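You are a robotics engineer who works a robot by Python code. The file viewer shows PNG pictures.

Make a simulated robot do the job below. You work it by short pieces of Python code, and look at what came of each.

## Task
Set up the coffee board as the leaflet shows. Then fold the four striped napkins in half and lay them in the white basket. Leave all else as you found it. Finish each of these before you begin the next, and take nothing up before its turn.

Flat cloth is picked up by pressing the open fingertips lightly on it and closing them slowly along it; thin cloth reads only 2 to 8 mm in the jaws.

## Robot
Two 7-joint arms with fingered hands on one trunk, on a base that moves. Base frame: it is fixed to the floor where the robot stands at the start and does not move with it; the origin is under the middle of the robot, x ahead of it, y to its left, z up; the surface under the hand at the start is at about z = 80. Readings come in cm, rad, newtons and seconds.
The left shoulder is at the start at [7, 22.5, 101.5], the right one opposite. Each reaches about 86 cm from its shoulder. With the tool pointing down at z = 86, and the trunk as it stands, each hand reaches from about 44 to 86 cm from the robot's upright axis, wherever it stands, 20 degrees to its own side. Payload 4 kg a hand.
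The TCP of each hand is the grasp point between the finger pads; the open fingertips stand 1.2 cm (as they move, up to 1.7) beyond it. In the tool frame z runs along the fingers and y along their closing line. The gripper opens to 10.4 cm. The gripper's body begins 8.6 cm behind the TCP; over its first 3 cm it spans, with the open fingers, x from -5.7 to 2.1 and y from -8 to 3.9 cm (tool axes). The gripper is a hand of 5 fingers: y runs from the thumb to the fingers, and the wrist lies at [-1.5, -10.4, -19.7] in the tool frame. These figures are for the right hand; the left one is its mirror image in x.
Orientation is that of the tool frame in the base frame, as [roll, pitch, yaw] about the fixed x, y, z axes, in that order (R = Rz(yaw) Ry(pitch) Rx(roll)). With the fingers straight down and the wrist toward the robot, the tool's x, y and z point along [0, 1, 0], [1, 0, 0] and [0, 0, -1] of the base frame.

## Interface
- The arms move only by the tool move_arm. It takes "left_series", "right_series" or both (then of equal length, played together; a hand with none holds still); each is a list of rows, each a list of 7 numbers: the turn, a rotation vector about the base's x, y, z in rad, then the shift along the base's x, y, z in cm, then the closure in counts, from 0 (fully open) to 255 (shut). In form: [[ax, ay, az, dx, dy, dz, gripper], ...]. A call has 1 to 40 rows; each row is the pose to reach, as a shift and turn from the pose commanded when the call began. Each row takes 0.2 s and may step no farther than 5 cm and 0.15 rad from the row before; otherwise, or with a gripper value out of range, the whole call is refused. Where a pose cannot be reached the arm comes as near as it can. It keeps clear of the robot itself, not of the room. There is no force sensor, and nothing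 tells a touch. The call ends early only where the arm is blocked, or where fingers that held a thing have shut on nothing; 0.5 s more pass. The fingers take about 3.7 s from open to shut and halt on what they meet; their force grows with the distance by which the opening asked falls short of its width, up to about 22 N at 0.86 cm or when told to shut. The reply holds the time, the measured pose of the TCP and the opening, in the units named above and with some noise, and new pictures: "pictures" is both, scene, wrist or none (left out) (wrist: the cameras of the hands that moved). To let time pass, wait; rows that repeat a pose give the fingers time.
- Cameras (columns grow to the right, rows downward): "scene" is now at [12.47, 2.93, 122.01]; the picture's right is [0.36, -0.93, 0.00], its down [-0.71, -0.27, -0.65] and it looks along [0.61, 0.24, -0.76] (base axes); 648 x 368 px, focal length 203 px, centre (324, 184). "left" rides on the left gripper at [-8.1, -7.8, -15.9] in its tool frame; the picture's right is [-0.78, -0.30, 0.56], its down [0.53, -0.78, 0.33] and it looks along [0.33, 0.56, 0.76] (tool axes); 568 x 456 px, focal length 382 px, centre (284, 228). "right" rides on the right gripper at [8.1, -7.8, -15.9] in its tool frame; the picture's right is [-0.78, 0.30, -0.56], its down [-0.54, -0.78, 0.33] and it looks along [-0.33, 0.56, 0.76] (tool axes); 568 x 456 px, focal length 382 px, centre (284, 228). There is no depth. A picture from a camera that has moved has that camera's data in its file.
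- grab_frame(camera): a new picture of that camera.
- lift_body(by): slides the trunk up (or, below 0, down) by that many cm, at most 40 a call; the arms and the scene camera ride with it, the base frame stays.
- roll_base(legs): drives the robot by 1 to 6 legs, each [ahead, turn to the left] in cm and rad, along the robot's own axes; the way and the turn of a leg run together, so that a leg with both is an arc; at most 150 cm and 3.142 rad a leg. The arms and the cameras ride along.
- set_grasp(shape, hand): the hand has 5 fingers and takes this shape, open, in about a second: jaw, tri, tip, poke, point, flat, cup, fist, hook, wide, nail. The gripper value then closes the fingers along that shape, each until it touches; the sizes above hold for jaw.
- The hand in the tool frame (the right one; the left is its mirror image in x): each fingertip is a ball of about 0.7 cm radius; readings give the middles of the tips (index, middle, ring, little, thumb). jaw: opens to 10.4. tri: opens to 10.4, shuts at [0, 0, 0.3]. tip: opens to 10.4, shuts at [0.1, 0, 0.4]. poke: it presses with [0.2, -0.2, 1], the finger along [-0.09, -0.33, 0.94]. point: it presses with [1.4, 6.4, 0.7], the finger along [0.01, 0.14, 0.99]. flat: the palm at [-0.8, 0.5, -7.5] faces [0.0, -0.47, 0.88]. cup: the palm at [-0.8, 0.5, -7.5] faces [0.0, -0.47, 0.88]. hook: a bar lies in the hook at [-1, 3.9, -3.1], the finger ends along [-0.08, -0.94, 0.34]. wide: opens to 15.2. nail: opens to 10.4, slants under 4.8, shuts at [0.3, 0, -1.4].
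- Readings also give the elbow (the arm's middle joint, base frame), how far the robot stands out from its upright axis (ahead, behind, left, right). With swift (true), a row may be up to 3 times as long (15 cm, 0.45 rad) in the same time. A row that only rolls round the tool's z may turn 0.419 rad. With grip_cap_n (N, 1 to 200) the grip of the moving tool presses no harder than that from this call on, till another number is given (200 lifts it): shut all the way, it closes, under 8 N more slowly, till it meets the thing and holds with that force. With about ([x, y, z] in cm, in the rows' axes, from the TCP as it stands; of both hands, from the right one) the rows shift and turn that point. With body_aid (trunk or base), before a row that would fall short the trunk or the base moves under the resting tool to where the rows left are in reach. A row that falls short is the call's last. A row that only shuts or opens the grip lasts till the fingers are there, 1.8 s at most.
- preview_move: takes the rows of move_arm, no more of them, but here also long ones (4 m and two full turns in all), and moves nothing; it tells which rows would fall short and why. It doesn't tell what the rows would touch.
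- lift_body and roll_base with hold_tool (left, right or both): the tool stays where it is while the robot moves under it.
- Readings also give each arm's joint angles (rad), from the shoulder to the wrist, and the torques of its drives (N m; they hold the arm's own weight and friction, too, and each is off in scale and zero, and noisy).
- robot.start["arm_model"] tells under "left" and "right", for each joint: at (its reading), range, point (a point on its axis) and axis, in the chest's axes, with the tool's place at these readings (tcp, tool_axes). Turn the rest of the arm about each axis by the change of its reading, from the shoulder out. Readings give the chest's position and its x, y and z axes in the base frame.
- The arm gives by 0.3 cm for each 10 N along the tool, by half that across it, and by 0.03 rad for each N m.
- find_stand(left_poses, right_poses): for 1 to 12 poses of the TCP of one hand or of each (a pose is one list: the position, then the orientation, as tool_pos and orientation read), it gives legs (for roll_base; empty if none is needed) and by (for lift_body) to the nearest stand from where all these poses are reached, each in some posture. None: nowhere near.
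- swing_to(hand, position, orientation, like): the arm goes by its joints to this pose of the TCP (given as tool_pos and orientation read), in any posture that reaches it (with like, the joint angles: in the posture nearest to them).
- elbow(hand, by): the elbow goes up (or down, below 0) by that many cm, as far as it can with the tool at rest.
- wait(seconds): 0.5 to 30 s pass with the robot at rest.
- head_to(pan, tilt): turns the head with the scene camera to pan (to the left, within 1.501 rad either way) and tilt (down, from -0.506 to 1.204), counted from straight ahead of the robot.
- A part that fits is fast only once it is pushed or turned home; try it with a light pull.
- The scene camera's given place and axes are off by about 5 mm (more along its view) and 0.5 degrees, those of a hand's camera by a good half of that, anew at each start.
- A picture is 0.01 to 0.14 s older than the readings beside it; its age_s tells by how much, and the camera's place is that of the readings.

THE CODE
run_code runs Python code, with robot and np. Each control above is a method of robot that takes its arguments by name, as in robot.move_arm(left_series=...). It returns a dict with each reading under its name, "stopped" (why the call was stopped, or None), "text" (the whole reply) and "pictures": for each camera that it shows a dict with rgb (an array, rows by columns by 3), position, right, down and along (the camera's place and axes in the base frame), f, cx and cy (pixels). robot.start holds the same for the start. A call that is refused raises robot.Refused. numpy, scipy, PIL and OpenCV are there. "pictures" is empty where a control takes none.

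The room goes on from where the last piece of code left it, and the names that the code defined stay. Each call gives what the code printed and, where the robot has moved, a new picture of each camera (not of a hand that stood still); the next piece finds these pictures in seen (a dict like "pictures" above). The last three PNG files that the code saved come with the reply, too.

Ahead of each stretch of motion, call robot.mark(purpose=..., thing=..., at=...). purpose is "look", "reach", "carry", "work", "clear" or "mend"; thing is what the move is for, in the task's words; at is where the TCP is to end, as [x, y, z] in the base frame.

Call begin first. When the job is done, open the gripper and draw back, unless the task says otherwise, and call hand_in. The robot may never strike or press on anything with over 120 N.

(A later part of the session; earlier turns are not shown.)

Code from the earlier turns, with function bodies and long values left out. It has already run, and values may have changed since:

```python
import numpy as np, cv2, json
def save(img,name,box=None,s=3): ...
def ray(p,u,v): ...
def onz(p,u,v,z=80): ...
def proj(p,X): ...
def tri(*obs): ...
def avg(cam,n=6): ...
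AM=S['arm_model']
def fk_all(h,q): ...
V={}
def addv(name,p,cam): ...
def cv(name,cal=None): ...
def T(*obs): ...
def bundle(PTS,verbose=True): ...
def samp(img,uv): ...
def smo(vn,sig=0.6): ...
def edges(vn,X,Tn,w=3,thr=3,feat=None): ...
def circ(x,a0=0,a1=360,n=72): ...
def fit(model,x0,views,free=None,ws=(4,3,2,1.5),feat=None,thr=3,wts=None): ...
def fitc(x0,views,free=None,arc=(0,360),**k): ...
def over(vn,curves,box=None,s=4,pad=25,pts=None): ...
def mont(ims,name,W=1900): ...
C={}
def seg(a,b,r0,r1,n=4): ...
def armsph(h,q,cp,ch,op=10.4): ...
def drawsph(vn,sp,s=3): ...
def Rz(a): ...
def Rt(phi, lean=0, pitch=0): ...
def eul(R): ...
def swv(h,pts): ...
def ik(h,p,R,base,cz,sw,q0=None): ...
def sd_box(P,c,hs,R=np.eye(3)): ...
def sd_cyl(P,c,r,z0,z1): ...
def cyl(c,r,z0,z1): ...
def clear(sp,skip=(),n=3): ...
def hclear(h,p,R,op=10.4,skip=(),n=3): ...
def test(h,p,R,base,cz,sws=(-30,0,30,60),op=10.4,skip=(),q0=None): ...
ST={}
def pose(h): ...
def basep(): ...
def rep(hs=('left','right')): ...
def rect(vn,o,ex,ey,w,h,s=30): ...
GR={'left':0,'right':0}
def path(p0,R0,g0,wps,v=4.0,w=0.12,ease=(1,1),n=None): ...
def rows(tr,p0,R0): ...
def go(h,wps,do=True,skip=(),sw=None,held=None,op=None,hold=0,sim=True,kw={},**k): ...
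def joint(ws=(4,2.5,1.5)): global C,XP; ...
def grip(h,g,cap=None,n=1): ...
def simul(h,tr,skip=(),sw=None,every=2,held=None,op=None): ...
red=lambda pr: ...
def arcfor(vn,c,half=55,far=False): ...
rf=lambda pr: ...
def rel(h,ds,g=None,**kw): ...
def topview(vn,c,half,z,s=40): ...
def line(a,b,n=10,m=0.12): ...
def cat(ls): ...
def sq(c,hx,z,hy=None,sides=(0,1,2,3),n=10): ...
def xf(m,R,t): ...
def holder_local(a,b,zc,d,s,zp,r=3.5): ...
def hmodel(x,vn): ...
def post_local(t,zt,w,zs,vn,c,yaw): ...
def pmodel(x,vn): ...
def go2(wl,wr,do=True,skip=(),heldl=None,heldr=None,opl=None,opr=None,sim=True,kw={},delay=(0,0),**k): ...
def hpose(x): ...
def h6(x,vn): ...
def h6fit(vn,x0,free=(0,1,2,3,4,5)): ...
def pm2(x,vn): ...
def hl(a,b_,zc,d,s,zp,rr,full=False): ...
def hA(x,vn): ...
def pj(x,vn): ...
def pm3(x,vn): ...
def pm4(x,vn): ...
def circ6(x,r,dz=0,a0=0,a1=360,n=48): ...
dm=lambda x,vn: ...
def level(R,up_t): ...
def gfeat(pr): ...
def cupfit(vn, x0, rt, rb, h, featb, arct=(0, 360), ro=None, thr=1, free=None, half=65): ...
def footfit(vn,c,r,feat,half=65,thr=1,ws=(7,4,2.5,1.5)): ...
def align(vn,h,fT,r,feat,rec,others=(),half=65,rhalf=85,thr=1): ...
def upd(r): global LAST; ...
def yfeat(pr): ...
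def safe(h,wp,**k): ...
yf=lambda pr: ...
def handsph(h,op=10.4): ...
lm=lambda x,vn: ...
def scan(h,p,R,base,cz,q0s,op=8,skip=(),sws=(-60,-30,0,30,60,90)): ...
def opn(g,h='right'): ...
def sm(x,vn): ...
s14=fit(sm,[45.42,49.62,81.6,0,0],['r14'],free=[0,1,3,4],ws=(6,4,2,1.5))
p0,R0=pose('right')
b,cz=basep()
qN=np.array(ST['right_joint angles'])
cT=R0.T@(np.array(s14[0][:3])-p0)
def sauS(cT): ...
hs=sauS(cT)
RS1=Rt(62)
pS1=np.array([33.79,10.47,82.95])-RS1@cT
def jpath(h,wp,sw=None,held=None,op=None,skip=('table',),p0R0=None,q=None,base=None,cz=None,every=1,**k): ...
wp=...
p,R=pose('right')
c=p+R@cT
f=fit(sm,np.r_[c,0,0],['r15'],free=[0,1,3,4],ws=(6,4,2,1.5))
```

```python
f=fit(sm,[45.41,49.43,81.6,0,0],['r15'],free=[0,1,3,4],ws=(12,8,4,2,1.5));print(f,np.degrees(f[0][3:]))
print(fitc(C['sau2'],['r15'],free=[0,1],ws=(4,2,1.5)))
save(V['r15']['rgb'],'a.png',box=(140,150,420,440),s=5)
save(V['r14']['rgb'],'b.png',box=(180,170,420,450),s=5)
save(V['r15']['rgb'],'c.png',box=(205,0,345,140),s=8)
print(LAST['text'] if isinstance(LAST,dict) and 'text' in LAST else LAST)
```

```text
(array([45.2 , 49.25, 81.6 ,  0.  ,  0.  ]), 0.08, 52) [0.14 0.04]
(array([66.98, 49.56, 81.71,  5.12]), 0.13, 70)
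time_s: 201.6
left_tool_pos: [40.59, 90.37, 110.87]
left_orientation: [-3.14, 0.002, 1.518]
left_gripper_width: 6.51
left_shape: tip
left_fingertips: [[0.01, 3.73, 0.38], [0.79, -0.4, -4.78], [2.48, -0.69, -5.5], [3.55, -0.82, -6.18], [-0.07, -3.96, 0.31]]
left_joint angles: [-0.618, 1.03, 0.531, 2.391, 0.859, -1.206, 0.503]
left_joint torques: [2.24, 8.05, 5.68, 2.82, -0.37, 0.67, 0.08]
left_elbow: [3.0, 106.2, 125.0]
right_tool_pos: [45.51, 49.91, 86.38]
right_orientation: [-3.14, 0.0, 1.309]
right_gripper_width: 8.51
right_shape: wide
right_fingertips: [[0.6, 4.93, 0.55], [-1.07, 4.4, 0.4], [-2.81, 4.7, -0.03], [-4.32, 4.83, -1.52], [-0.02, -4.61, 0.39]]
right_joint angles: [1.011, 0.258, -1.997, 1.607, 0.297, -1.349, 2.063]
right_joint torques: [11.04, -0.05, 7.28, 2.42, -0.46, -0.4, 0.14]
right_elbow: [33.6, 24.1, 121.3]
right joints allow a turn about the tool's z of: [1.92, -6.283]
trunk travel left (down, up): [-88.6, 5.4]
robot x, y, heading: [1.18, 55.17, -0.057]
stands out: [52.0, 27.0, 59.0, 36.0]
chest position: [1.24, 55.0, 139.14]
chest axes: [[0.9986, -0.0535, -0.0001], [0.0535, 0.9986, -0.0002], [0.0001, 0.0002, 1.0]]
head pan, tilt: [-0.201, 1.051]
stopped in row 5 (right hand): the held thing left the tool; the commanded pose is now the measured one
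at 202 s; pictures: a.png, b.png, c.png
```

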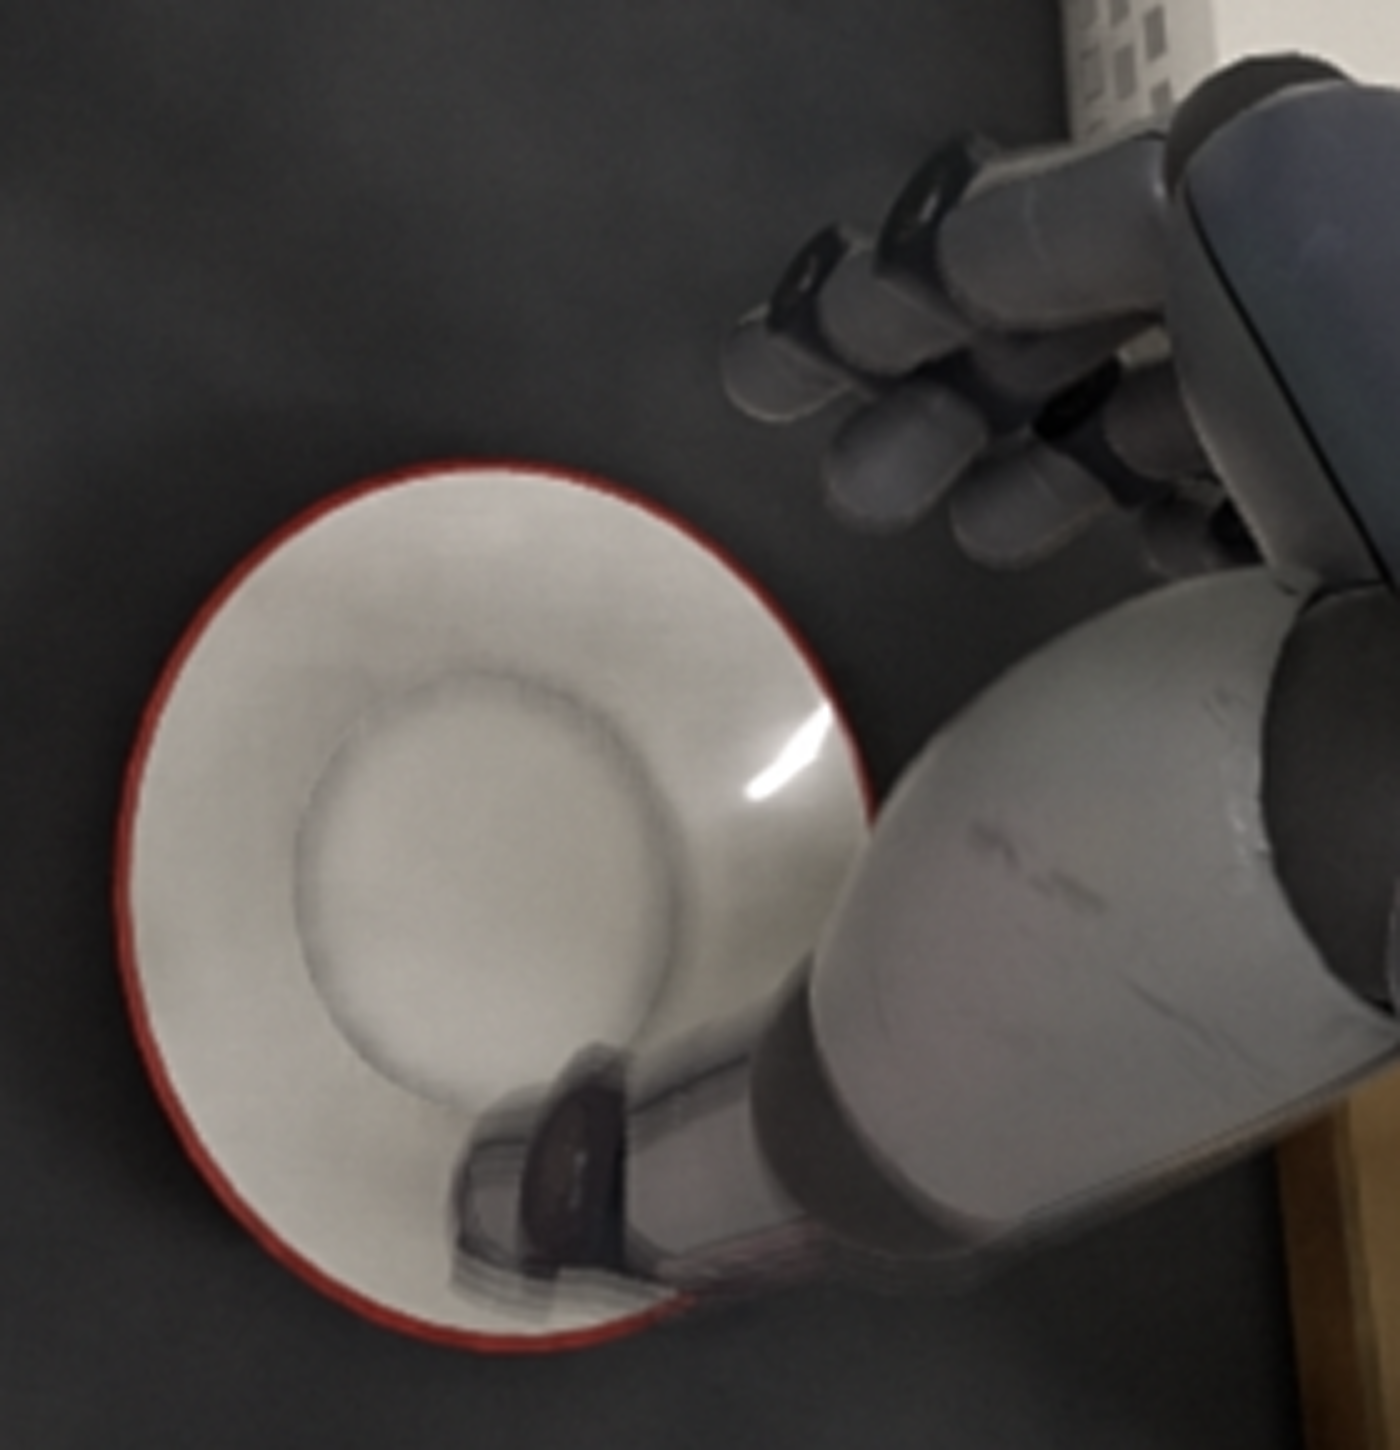

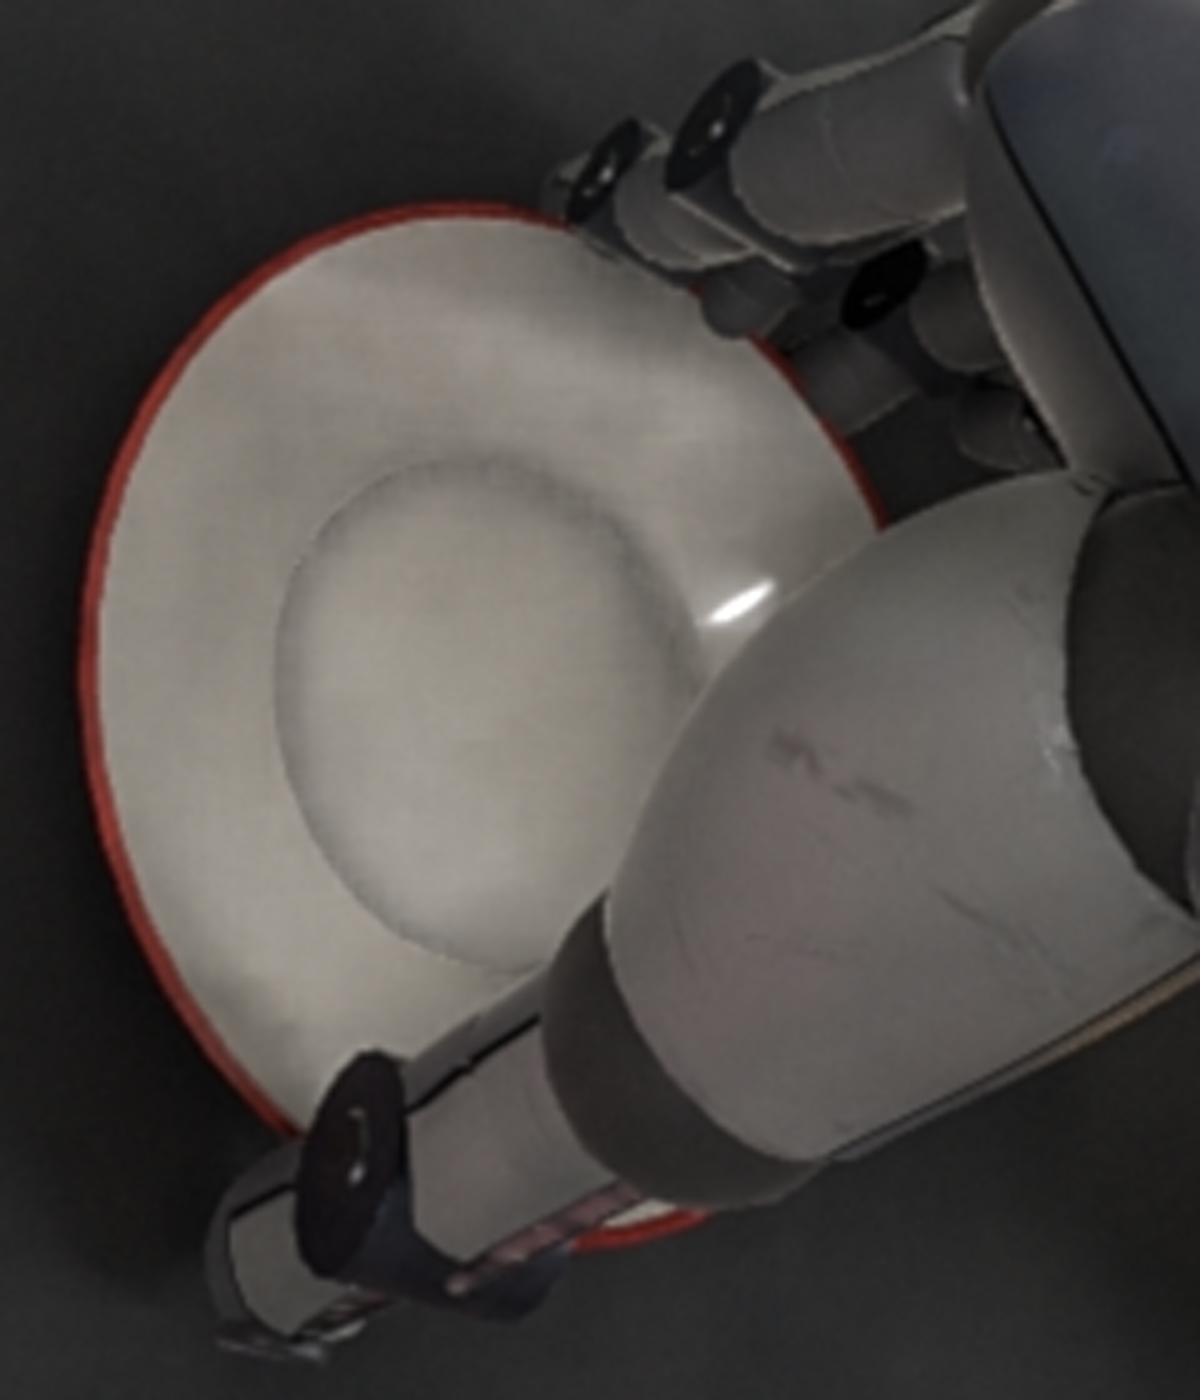

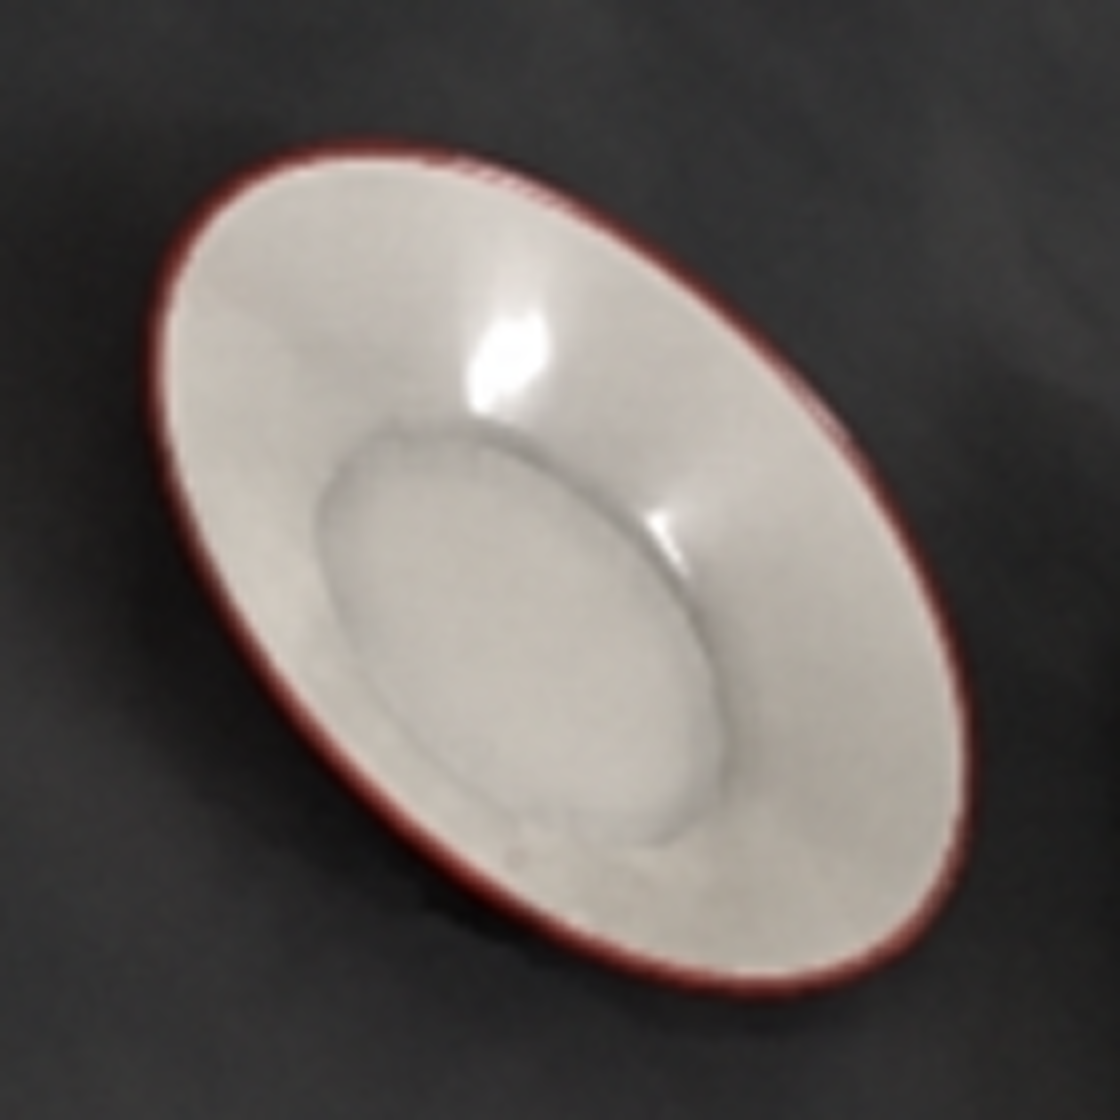

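```python
tips14=np.array([[0.72, 5.74, 0.26], [-1.13, 5.22, 0.41], [-2.8, 5.05, 0.07], [-4.32, 5.18, -1.68], [0.0, -5.78, 0.17]])
def ballc(vn,c,r=0.7,n=20):
    d=c-cv(vn)['position'];d/=np.linalg.norm(d);a=np.cross(d,[0,0,1.]);a/=np.linalg.norm(a);b_=np.cross(d,a);t=np.linspace(0,2*np.pi,n)
    return np.r_[c+r*(np.cos(t)[:,None]*a+np.sin(t)[:,None]*b_),[c]]
i1=over('r14',[ballc('r14',p0+R0@t) for t in tips14],box=(260,170,400,290),s=7)
i1b=over('r14',[ballc('r14',p0+R0@t) for t in tips14],box=(200,350,330,456),s=7)
r_=robot.grab_frame(camera='right');upd(r_) if 'right_tool_pos' in r_ else None
print([k for k in r_ if 'right' in k]);print(r_.get('right_fingertips'),r_.get('right_gripper_width'),r_.get('time_s'))
addv('r16',avg('right',4),'right');r_=robot.grab_frame(camera='right');print(r_.get('right_fingertips'),r_.get('time_s'))
p,R=pose('right')
i2=over('r16',[ballc('r16',p+R@np.array(t)) for t in r_['right_fingertips']],s=6)
mont([i1,i1b,i2],'m.png')
```

```text
[]
None None None
None None
Traceback (most recent call last):
  File "code92", line 11, in <module>
    i2=over('r16',[ballc('r16',p+R@np.array(t)) for t in r_['right_fingertips']],s=6)
                                                         ~~^^^^^^^^^^^^^^^^^^^^
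KeyError: 'right_fingertips'
at 204 s; pictures: none, as the robot has not moved
```

```python
print(r_.keys(), r_.get('text'))
t15=[[0.6, 4.93, 0.55], [-1.07, 4.4, 0.4], [-2.81, 4.7, -0.03], [-4.32, 4.83, -1.52], [-0.02, -4.61, 0.39]]
i2=over('r16',[ballc('r16',p+R@np.array(t)) for t in t15],s=4)
mont([i1,i1b,i2],'m.png')
```

```text
dict_keys(['stopped', 'text', 'taken', 'pictures']) taken
at 204 s; pictures: m.png
```

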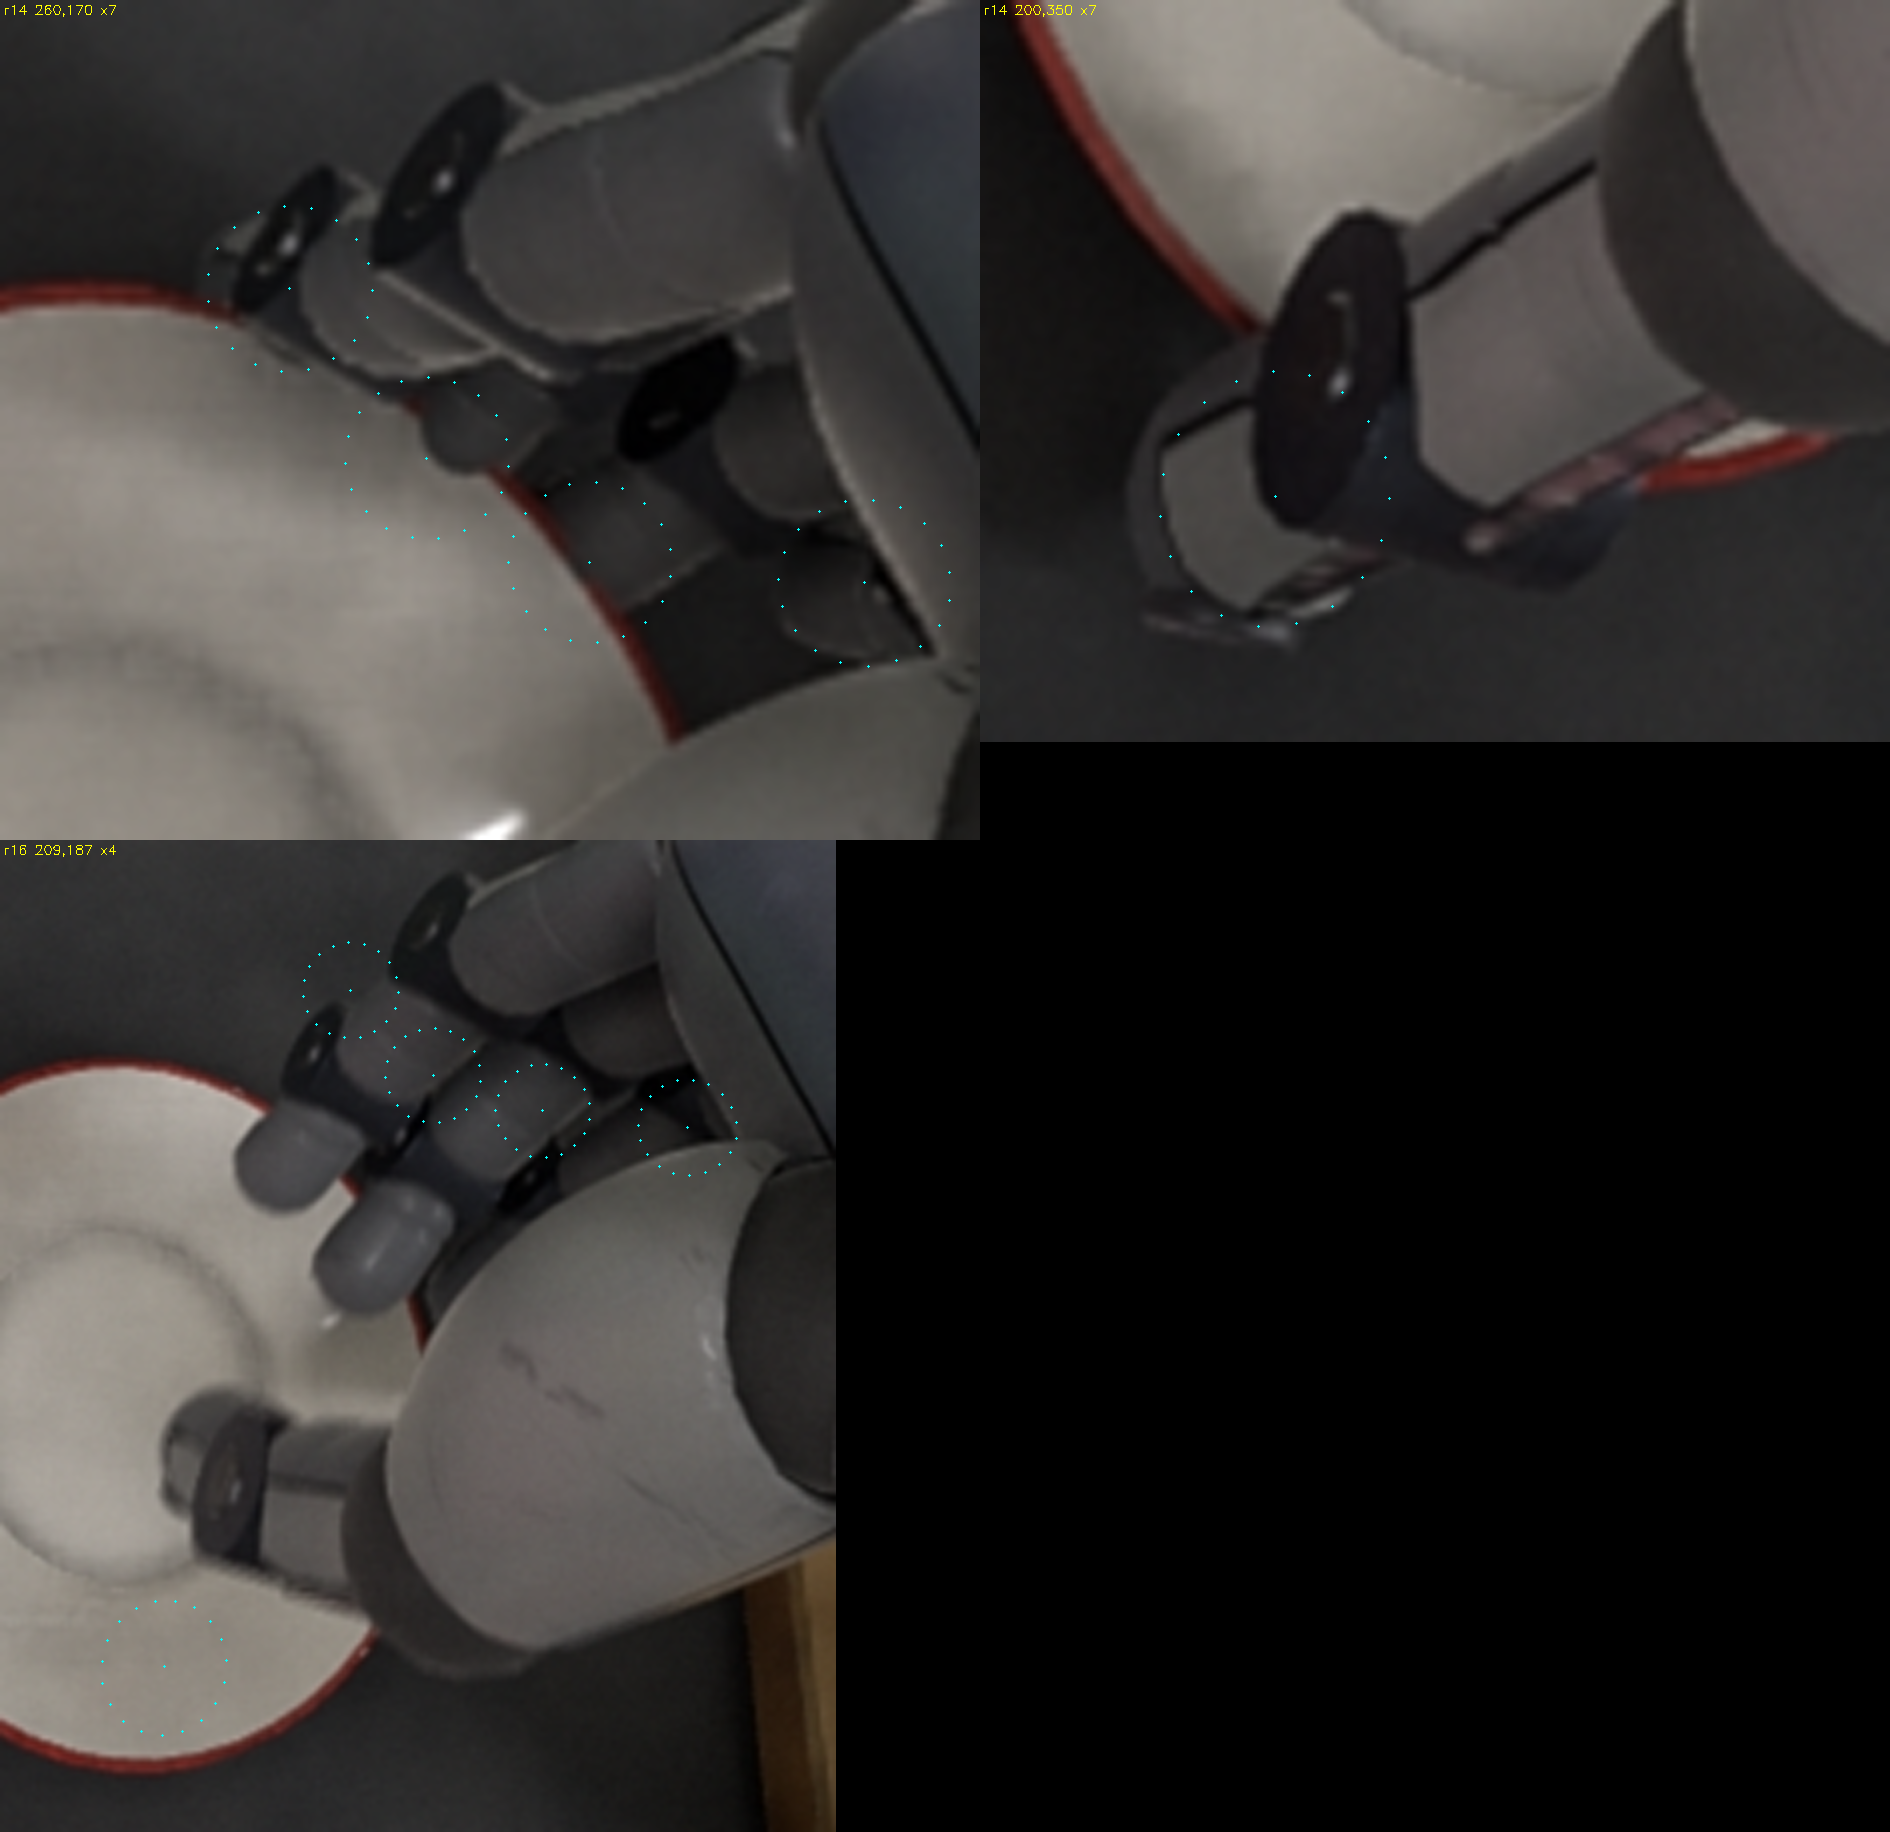

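```python
def sm2(x,vn,rw=2.55,dw=-1.0):
    a=np.degrees(np.arctan2(*(cv(vn)['position']-x[:3])[[1,0]]))
    return cat([circ6(x,5.11,0,a-170,a+20,48)])
ims=[]
for vn,x0 in [('r13',[45.4,49.62,81.65,0,0]),('r14',[45.41,49.43,81.6,0,0]),('r15',[45.2,49.25,81.6,0,0]),('r16',[45.2,49.25,81.6,0,0])]:
    f=fit(sm2,x0,[vn],free=[0,1,2,3,4],ws=(4,2,1.5,1.5));print(vn,f,np.degrees(f[0][3:]))
    ims.append(over(vn,[circ6(f[0],5.11,0,0,360,72)[0],circ6(f[0],2.55,-1.0,0,360,40)[0]],s=4,pad=12))
mont(ims,'m.png')
```

```text
r13 (array([45.37, 49.53, 81.69,  0.01,  0.01]), 0.07, 53) [0.37 0.58]
r14 (array([45.38, 49.46, 81.66,  0.  ,  0.01]), 0.05, 49) [0.29 0.3 ]
r15 (array([45.2 , 49.26, 81.62,  0.  ,  0.  ]), 0.06, 53) [0.01 0.17]
r16 (array([45.15, 49.3 , 81.73,  0.01,  0.01]), 0.1, 45) [0.43 0.64]
at 204 s; pictures: m.png
```

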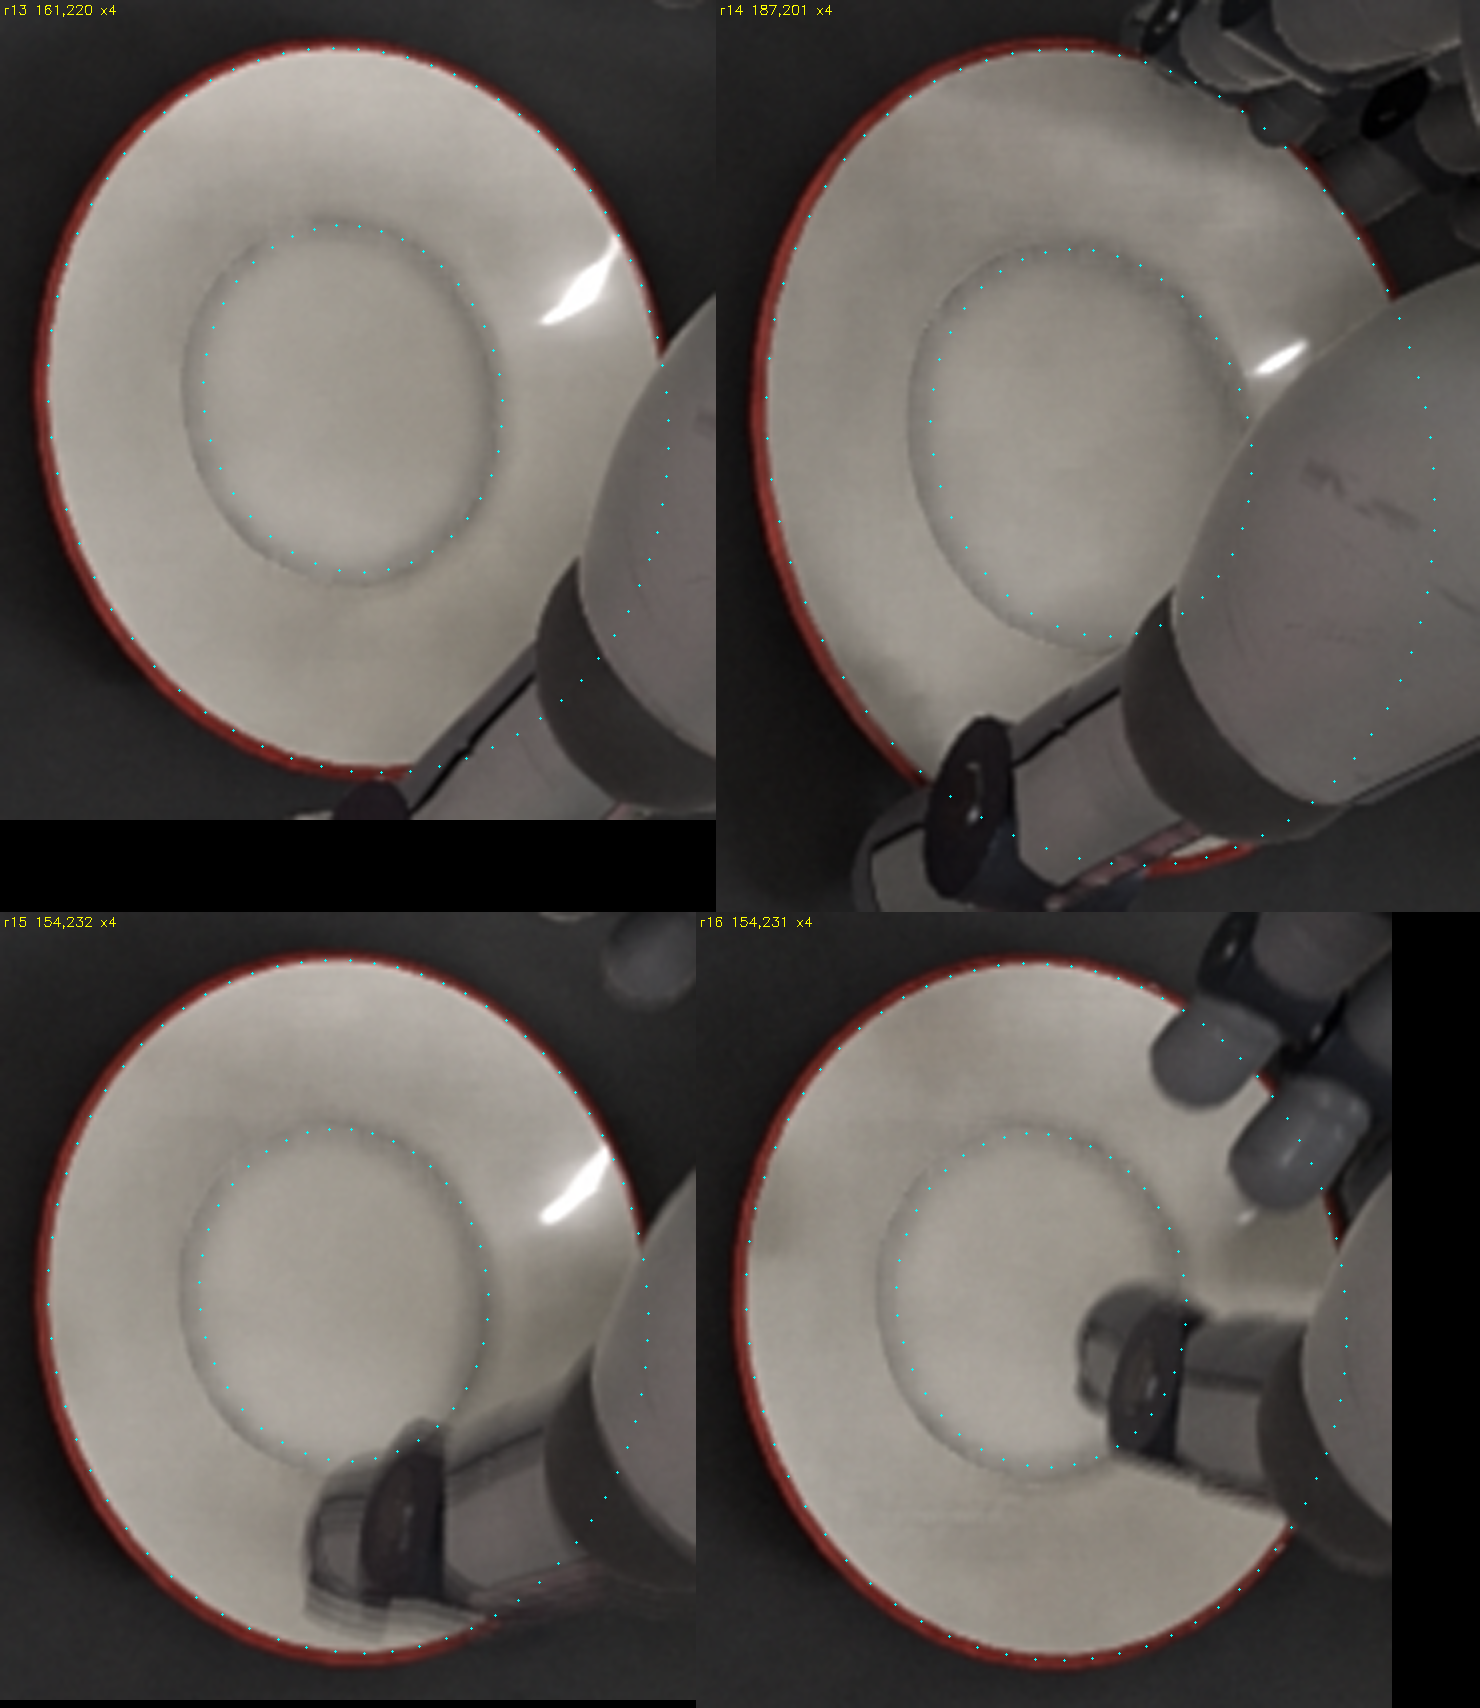

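```python
def read():
    r=robot.preview_move(right_series=[[0,0,0,0,0,0,int(GR['right'])]]);return r
r_=read();print(r_['text'])
addv('r16',avg('right',6),'right')
tt=r_.get('right_fingertips')
if tt is not None:
    mont([over('r16',[ballc('r16',p+R@np.array(t)) for t in tt],s=7,pad=60)],'m.png')
save(V['r13']['rgb'],'a.png',box=(200,100,480,456),s=4)
```

```text
every row is in reach
right fingertips at the last pose, as now bent (base frame): [[46.7, 50.1, 86.0], [45.6, 48.7, 86.0], [45.5, 47.0, 86.4], [45.1, 45.5, 87.6], [44.1, 50.2, 86.1]]
at 204 s; pictures: scene, right, a.png
```

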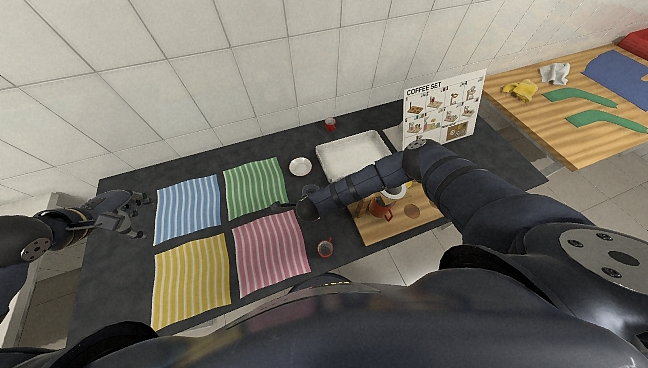

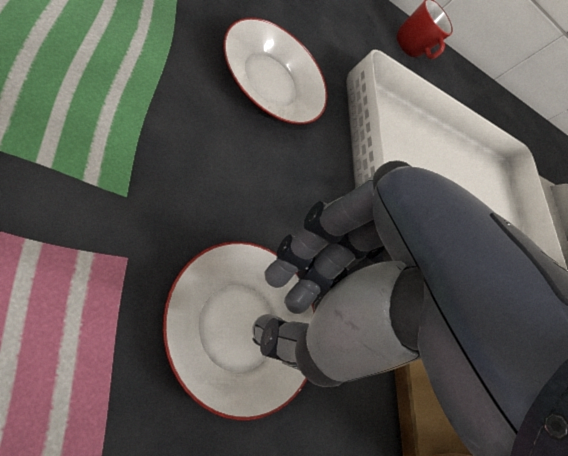

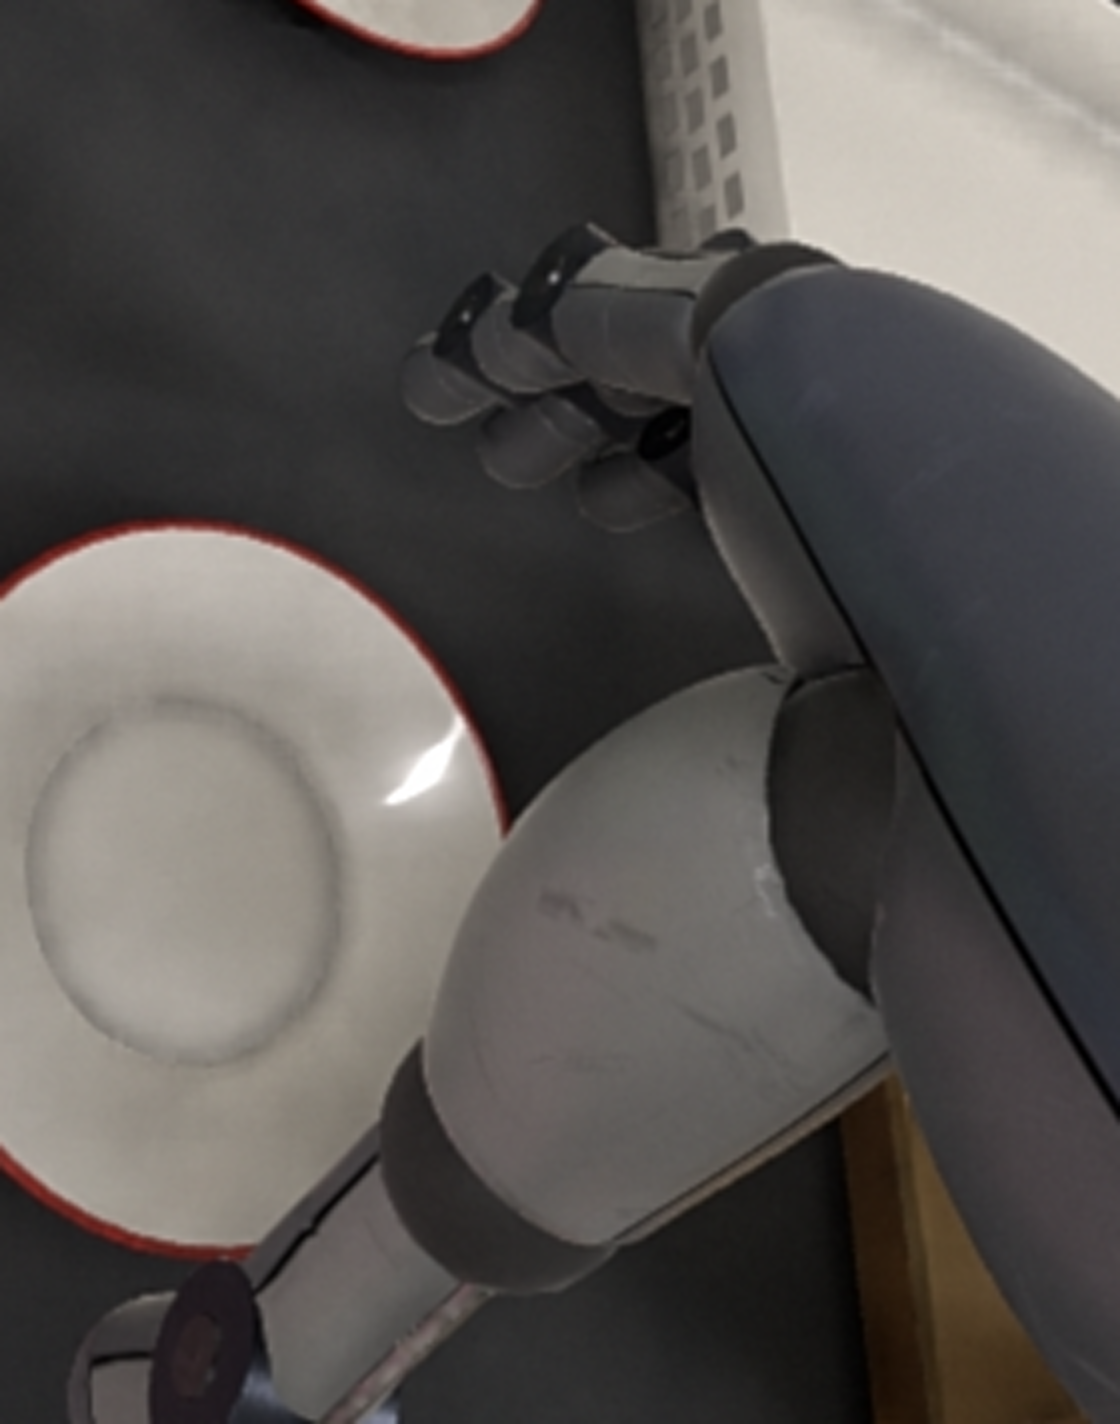

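```python
import re,ast
def tipsnow(h='right'):
    r=robot.preview_move(**{h+'_series':[[0,0,0,0,0,0,int(GR[h])]]})
    return np.array(ast.literal_eval(re.search(r'\(base frame\): (\[\[.*\]\])',r['text']).group(1)))
tt=tipsnow();addv('r16',avg('right',4),'right');tt2=tipsnow();print((tt-p)@R,(tt2-p)@R)
a=over('r16',[ballc('r16',t) for t in tt2],box=(235,180,385,380),s=6)
b_=over('r14',[ballc('r14',p0+R0@t) for t in tips14],box=(265,175,385,275),s=8)
b_[:]=np.clip(255*(b_/255.)**0.6,0,255)
mont([a,b_],'m.png')
```

```text
[[ 0.49  1.1   0.38]
 [-1.15  0.4   0.38]
 [-2.81  0.74 -0.02]
 [-4.37  0.74 -1.22]
 [-0.08 -1.44  0.28]] [[ 0.49  1.1   0.38]
 [-1.15  0.4   0.38]
 [-2.81  0.74 -0.02]
 [-4.37  0.74 -1.22]
 [-0.08 -1.44  0.28]]
at 204 s; pictures: scene, m.png
```

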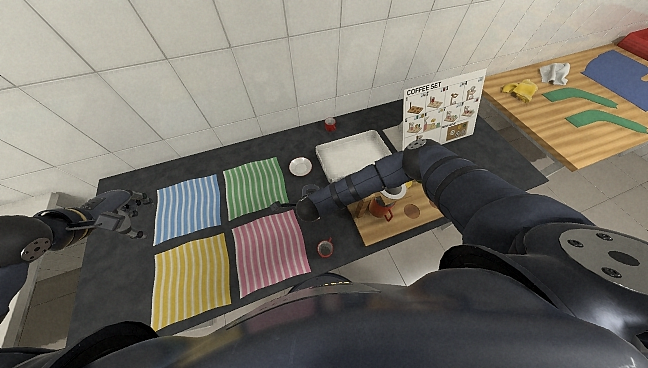

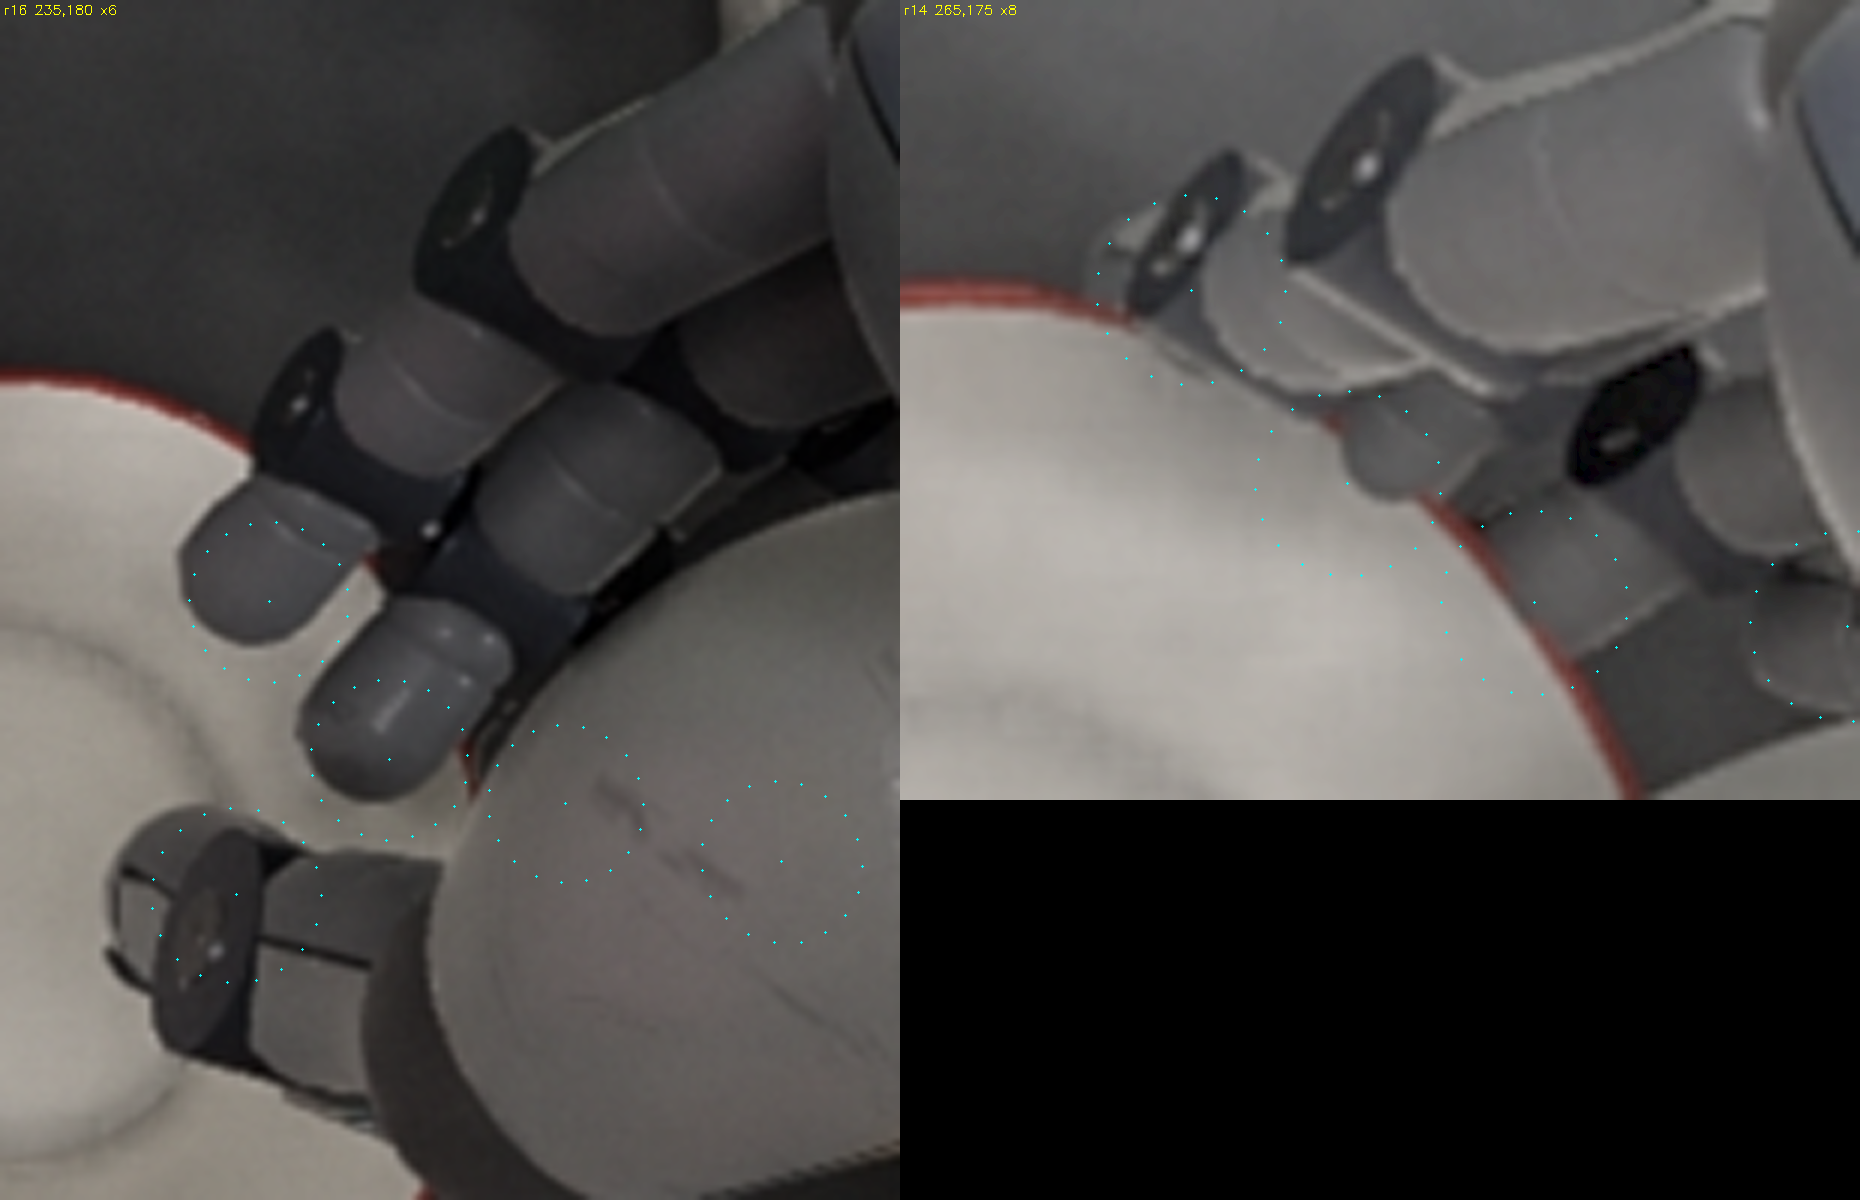

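```python
def toolpt(vn,u,v,x):
    c=cv(vn);d=c['along']+(u-c['cx'])/c['f']*c['right']+(v-c['cy'])/c['f']*c['down']
    pp=V[vn];Rc=np.c_[pp['right'],pp['down'],pp['along']];Rct=np.array([[-0.78,0.30,-0.56],[-0.54,-0.78,0.33],[-0.33,0.56,0.76]]).T
    Rr=R0;o=Rr.T@(c['position']-pp['position'])+np.array([8.1,-7.8,-15.9]);dt=Rr.T@d
    return (o+dt*(x-o[0])/dt[0]).round(2)
print('r14 index DIP',toolpt('r14',265+(1185-900)/8,175+238/8,1.4),'PIP',toolpt('r14',265+(1365-900)/8,175+160/8,1.55),'thumb IP',toolpt('r14',200+(1333-980)/7,350+370/7,1.0))
print('r16 index DIP',toolpt('r16',235+300/6,180+400/6,1.3),'PIP',toolpt('r16',235+475/6,180+212/6,1.5),'thumb IP',toolpt('r16',235+208/6,180+938/6,0.95))
print('r13 index DIP',toolpt('r13',200+466/4,100+315/4,1.4),'PIP',toolpt('r13',200+552/4,100+275/4,1.55),'thumb IP',toolpt('r13',200+203/4,100+1350/4,1.0))
print('r15 index DIP',toolpt('r15',140+805/5,150+285/5,1.4),'PIP',toolpt('r15',140+928/5,150+208/5,1.55),'thumb IP',toolpt('r15',140+578/5,150+1165/5,1.0))
```

```text
r14 index DIP [ 1.4   5.31 -0.65] PIP [ 1.55  4.59 -3.12] thumb IP [ 1.   -5.36 -1.8 ]
r16 index DIP [ 1.3   2.51 -0.46] PIP [ 1.5   3.41 -2.84] thumb IP [ 0.95 -2.52 -1.46]
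r13 index DIP [ 1.4   6.86 -1.51] PIP [ 1.55  6.06 -3.79] thumb IP [ 1.   -6.53 -2.72]
r15 index DIP [ 1.4   5.04 -0.86] PIP [ 1.55  4.72 -3.3 ] thumb IP [ 1.   -4.58 -1.72]
at 204 s; pictures: none, as the robot has not moved
```

```python
c1=np.array([45.19,49.27,81.65]);R0=Rt(-15)
pg=c1-R0@np.array([-0.5,0,0]);pg[2]=81.3
robot.mark(purpose='mend',thing='first saucer',at=list(map(float,pg)))
upd(robot.move_arm(right_series=[[0,0,0,0,0,0,50]],grip_cap_n=3));GR['right']=50;print(ST['right_gripper_width'],ST['time_s'])
p,R=pose('right')
go('right',[(pg+[0,0,2.2],R0,50)],v=0.6,sim=False)
print(ST['right_gripper_width'],ST['right_fingertips'])
```

```text
NOTE ["right joints allow a turn about the tool's z of: [1.92, -6.283]"]
11.8 206.6
NOTE ["right joints allow a turn about the tool's z of: [1.92, -3.84]"]
off [-0.07  0.01  0.07] [0.02 0.09 0.  ]
t 208.1 stopped None base [ 1.24 55.   -0.05] cz 139.14
right [45.25 49.76 83.57] phi -15.0 z [-0.  0. -1.] w 11.8 q [ 0.95  0.24 -2.    1.52  0.25 -1.3   2.07] elb [32.7, 24.7, 119.7] sw -2
   tq [10.84, -0.06, 6.23, 2.03, -0.58, -0.35, 0.13] [(2.6, 'table', 11), (4.9, 'basket', 23), (6.3, 'holder', 55)]
11.8 [[0.64, 6.62, -0.06], [-1.21, 6.82, -0.02], [-2.76, 6.89, -0.44], [-4.2, 6.6, -2.48], [-0.04, -6.82, -0.43]]
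at 208 s; pictures: scene, right
```

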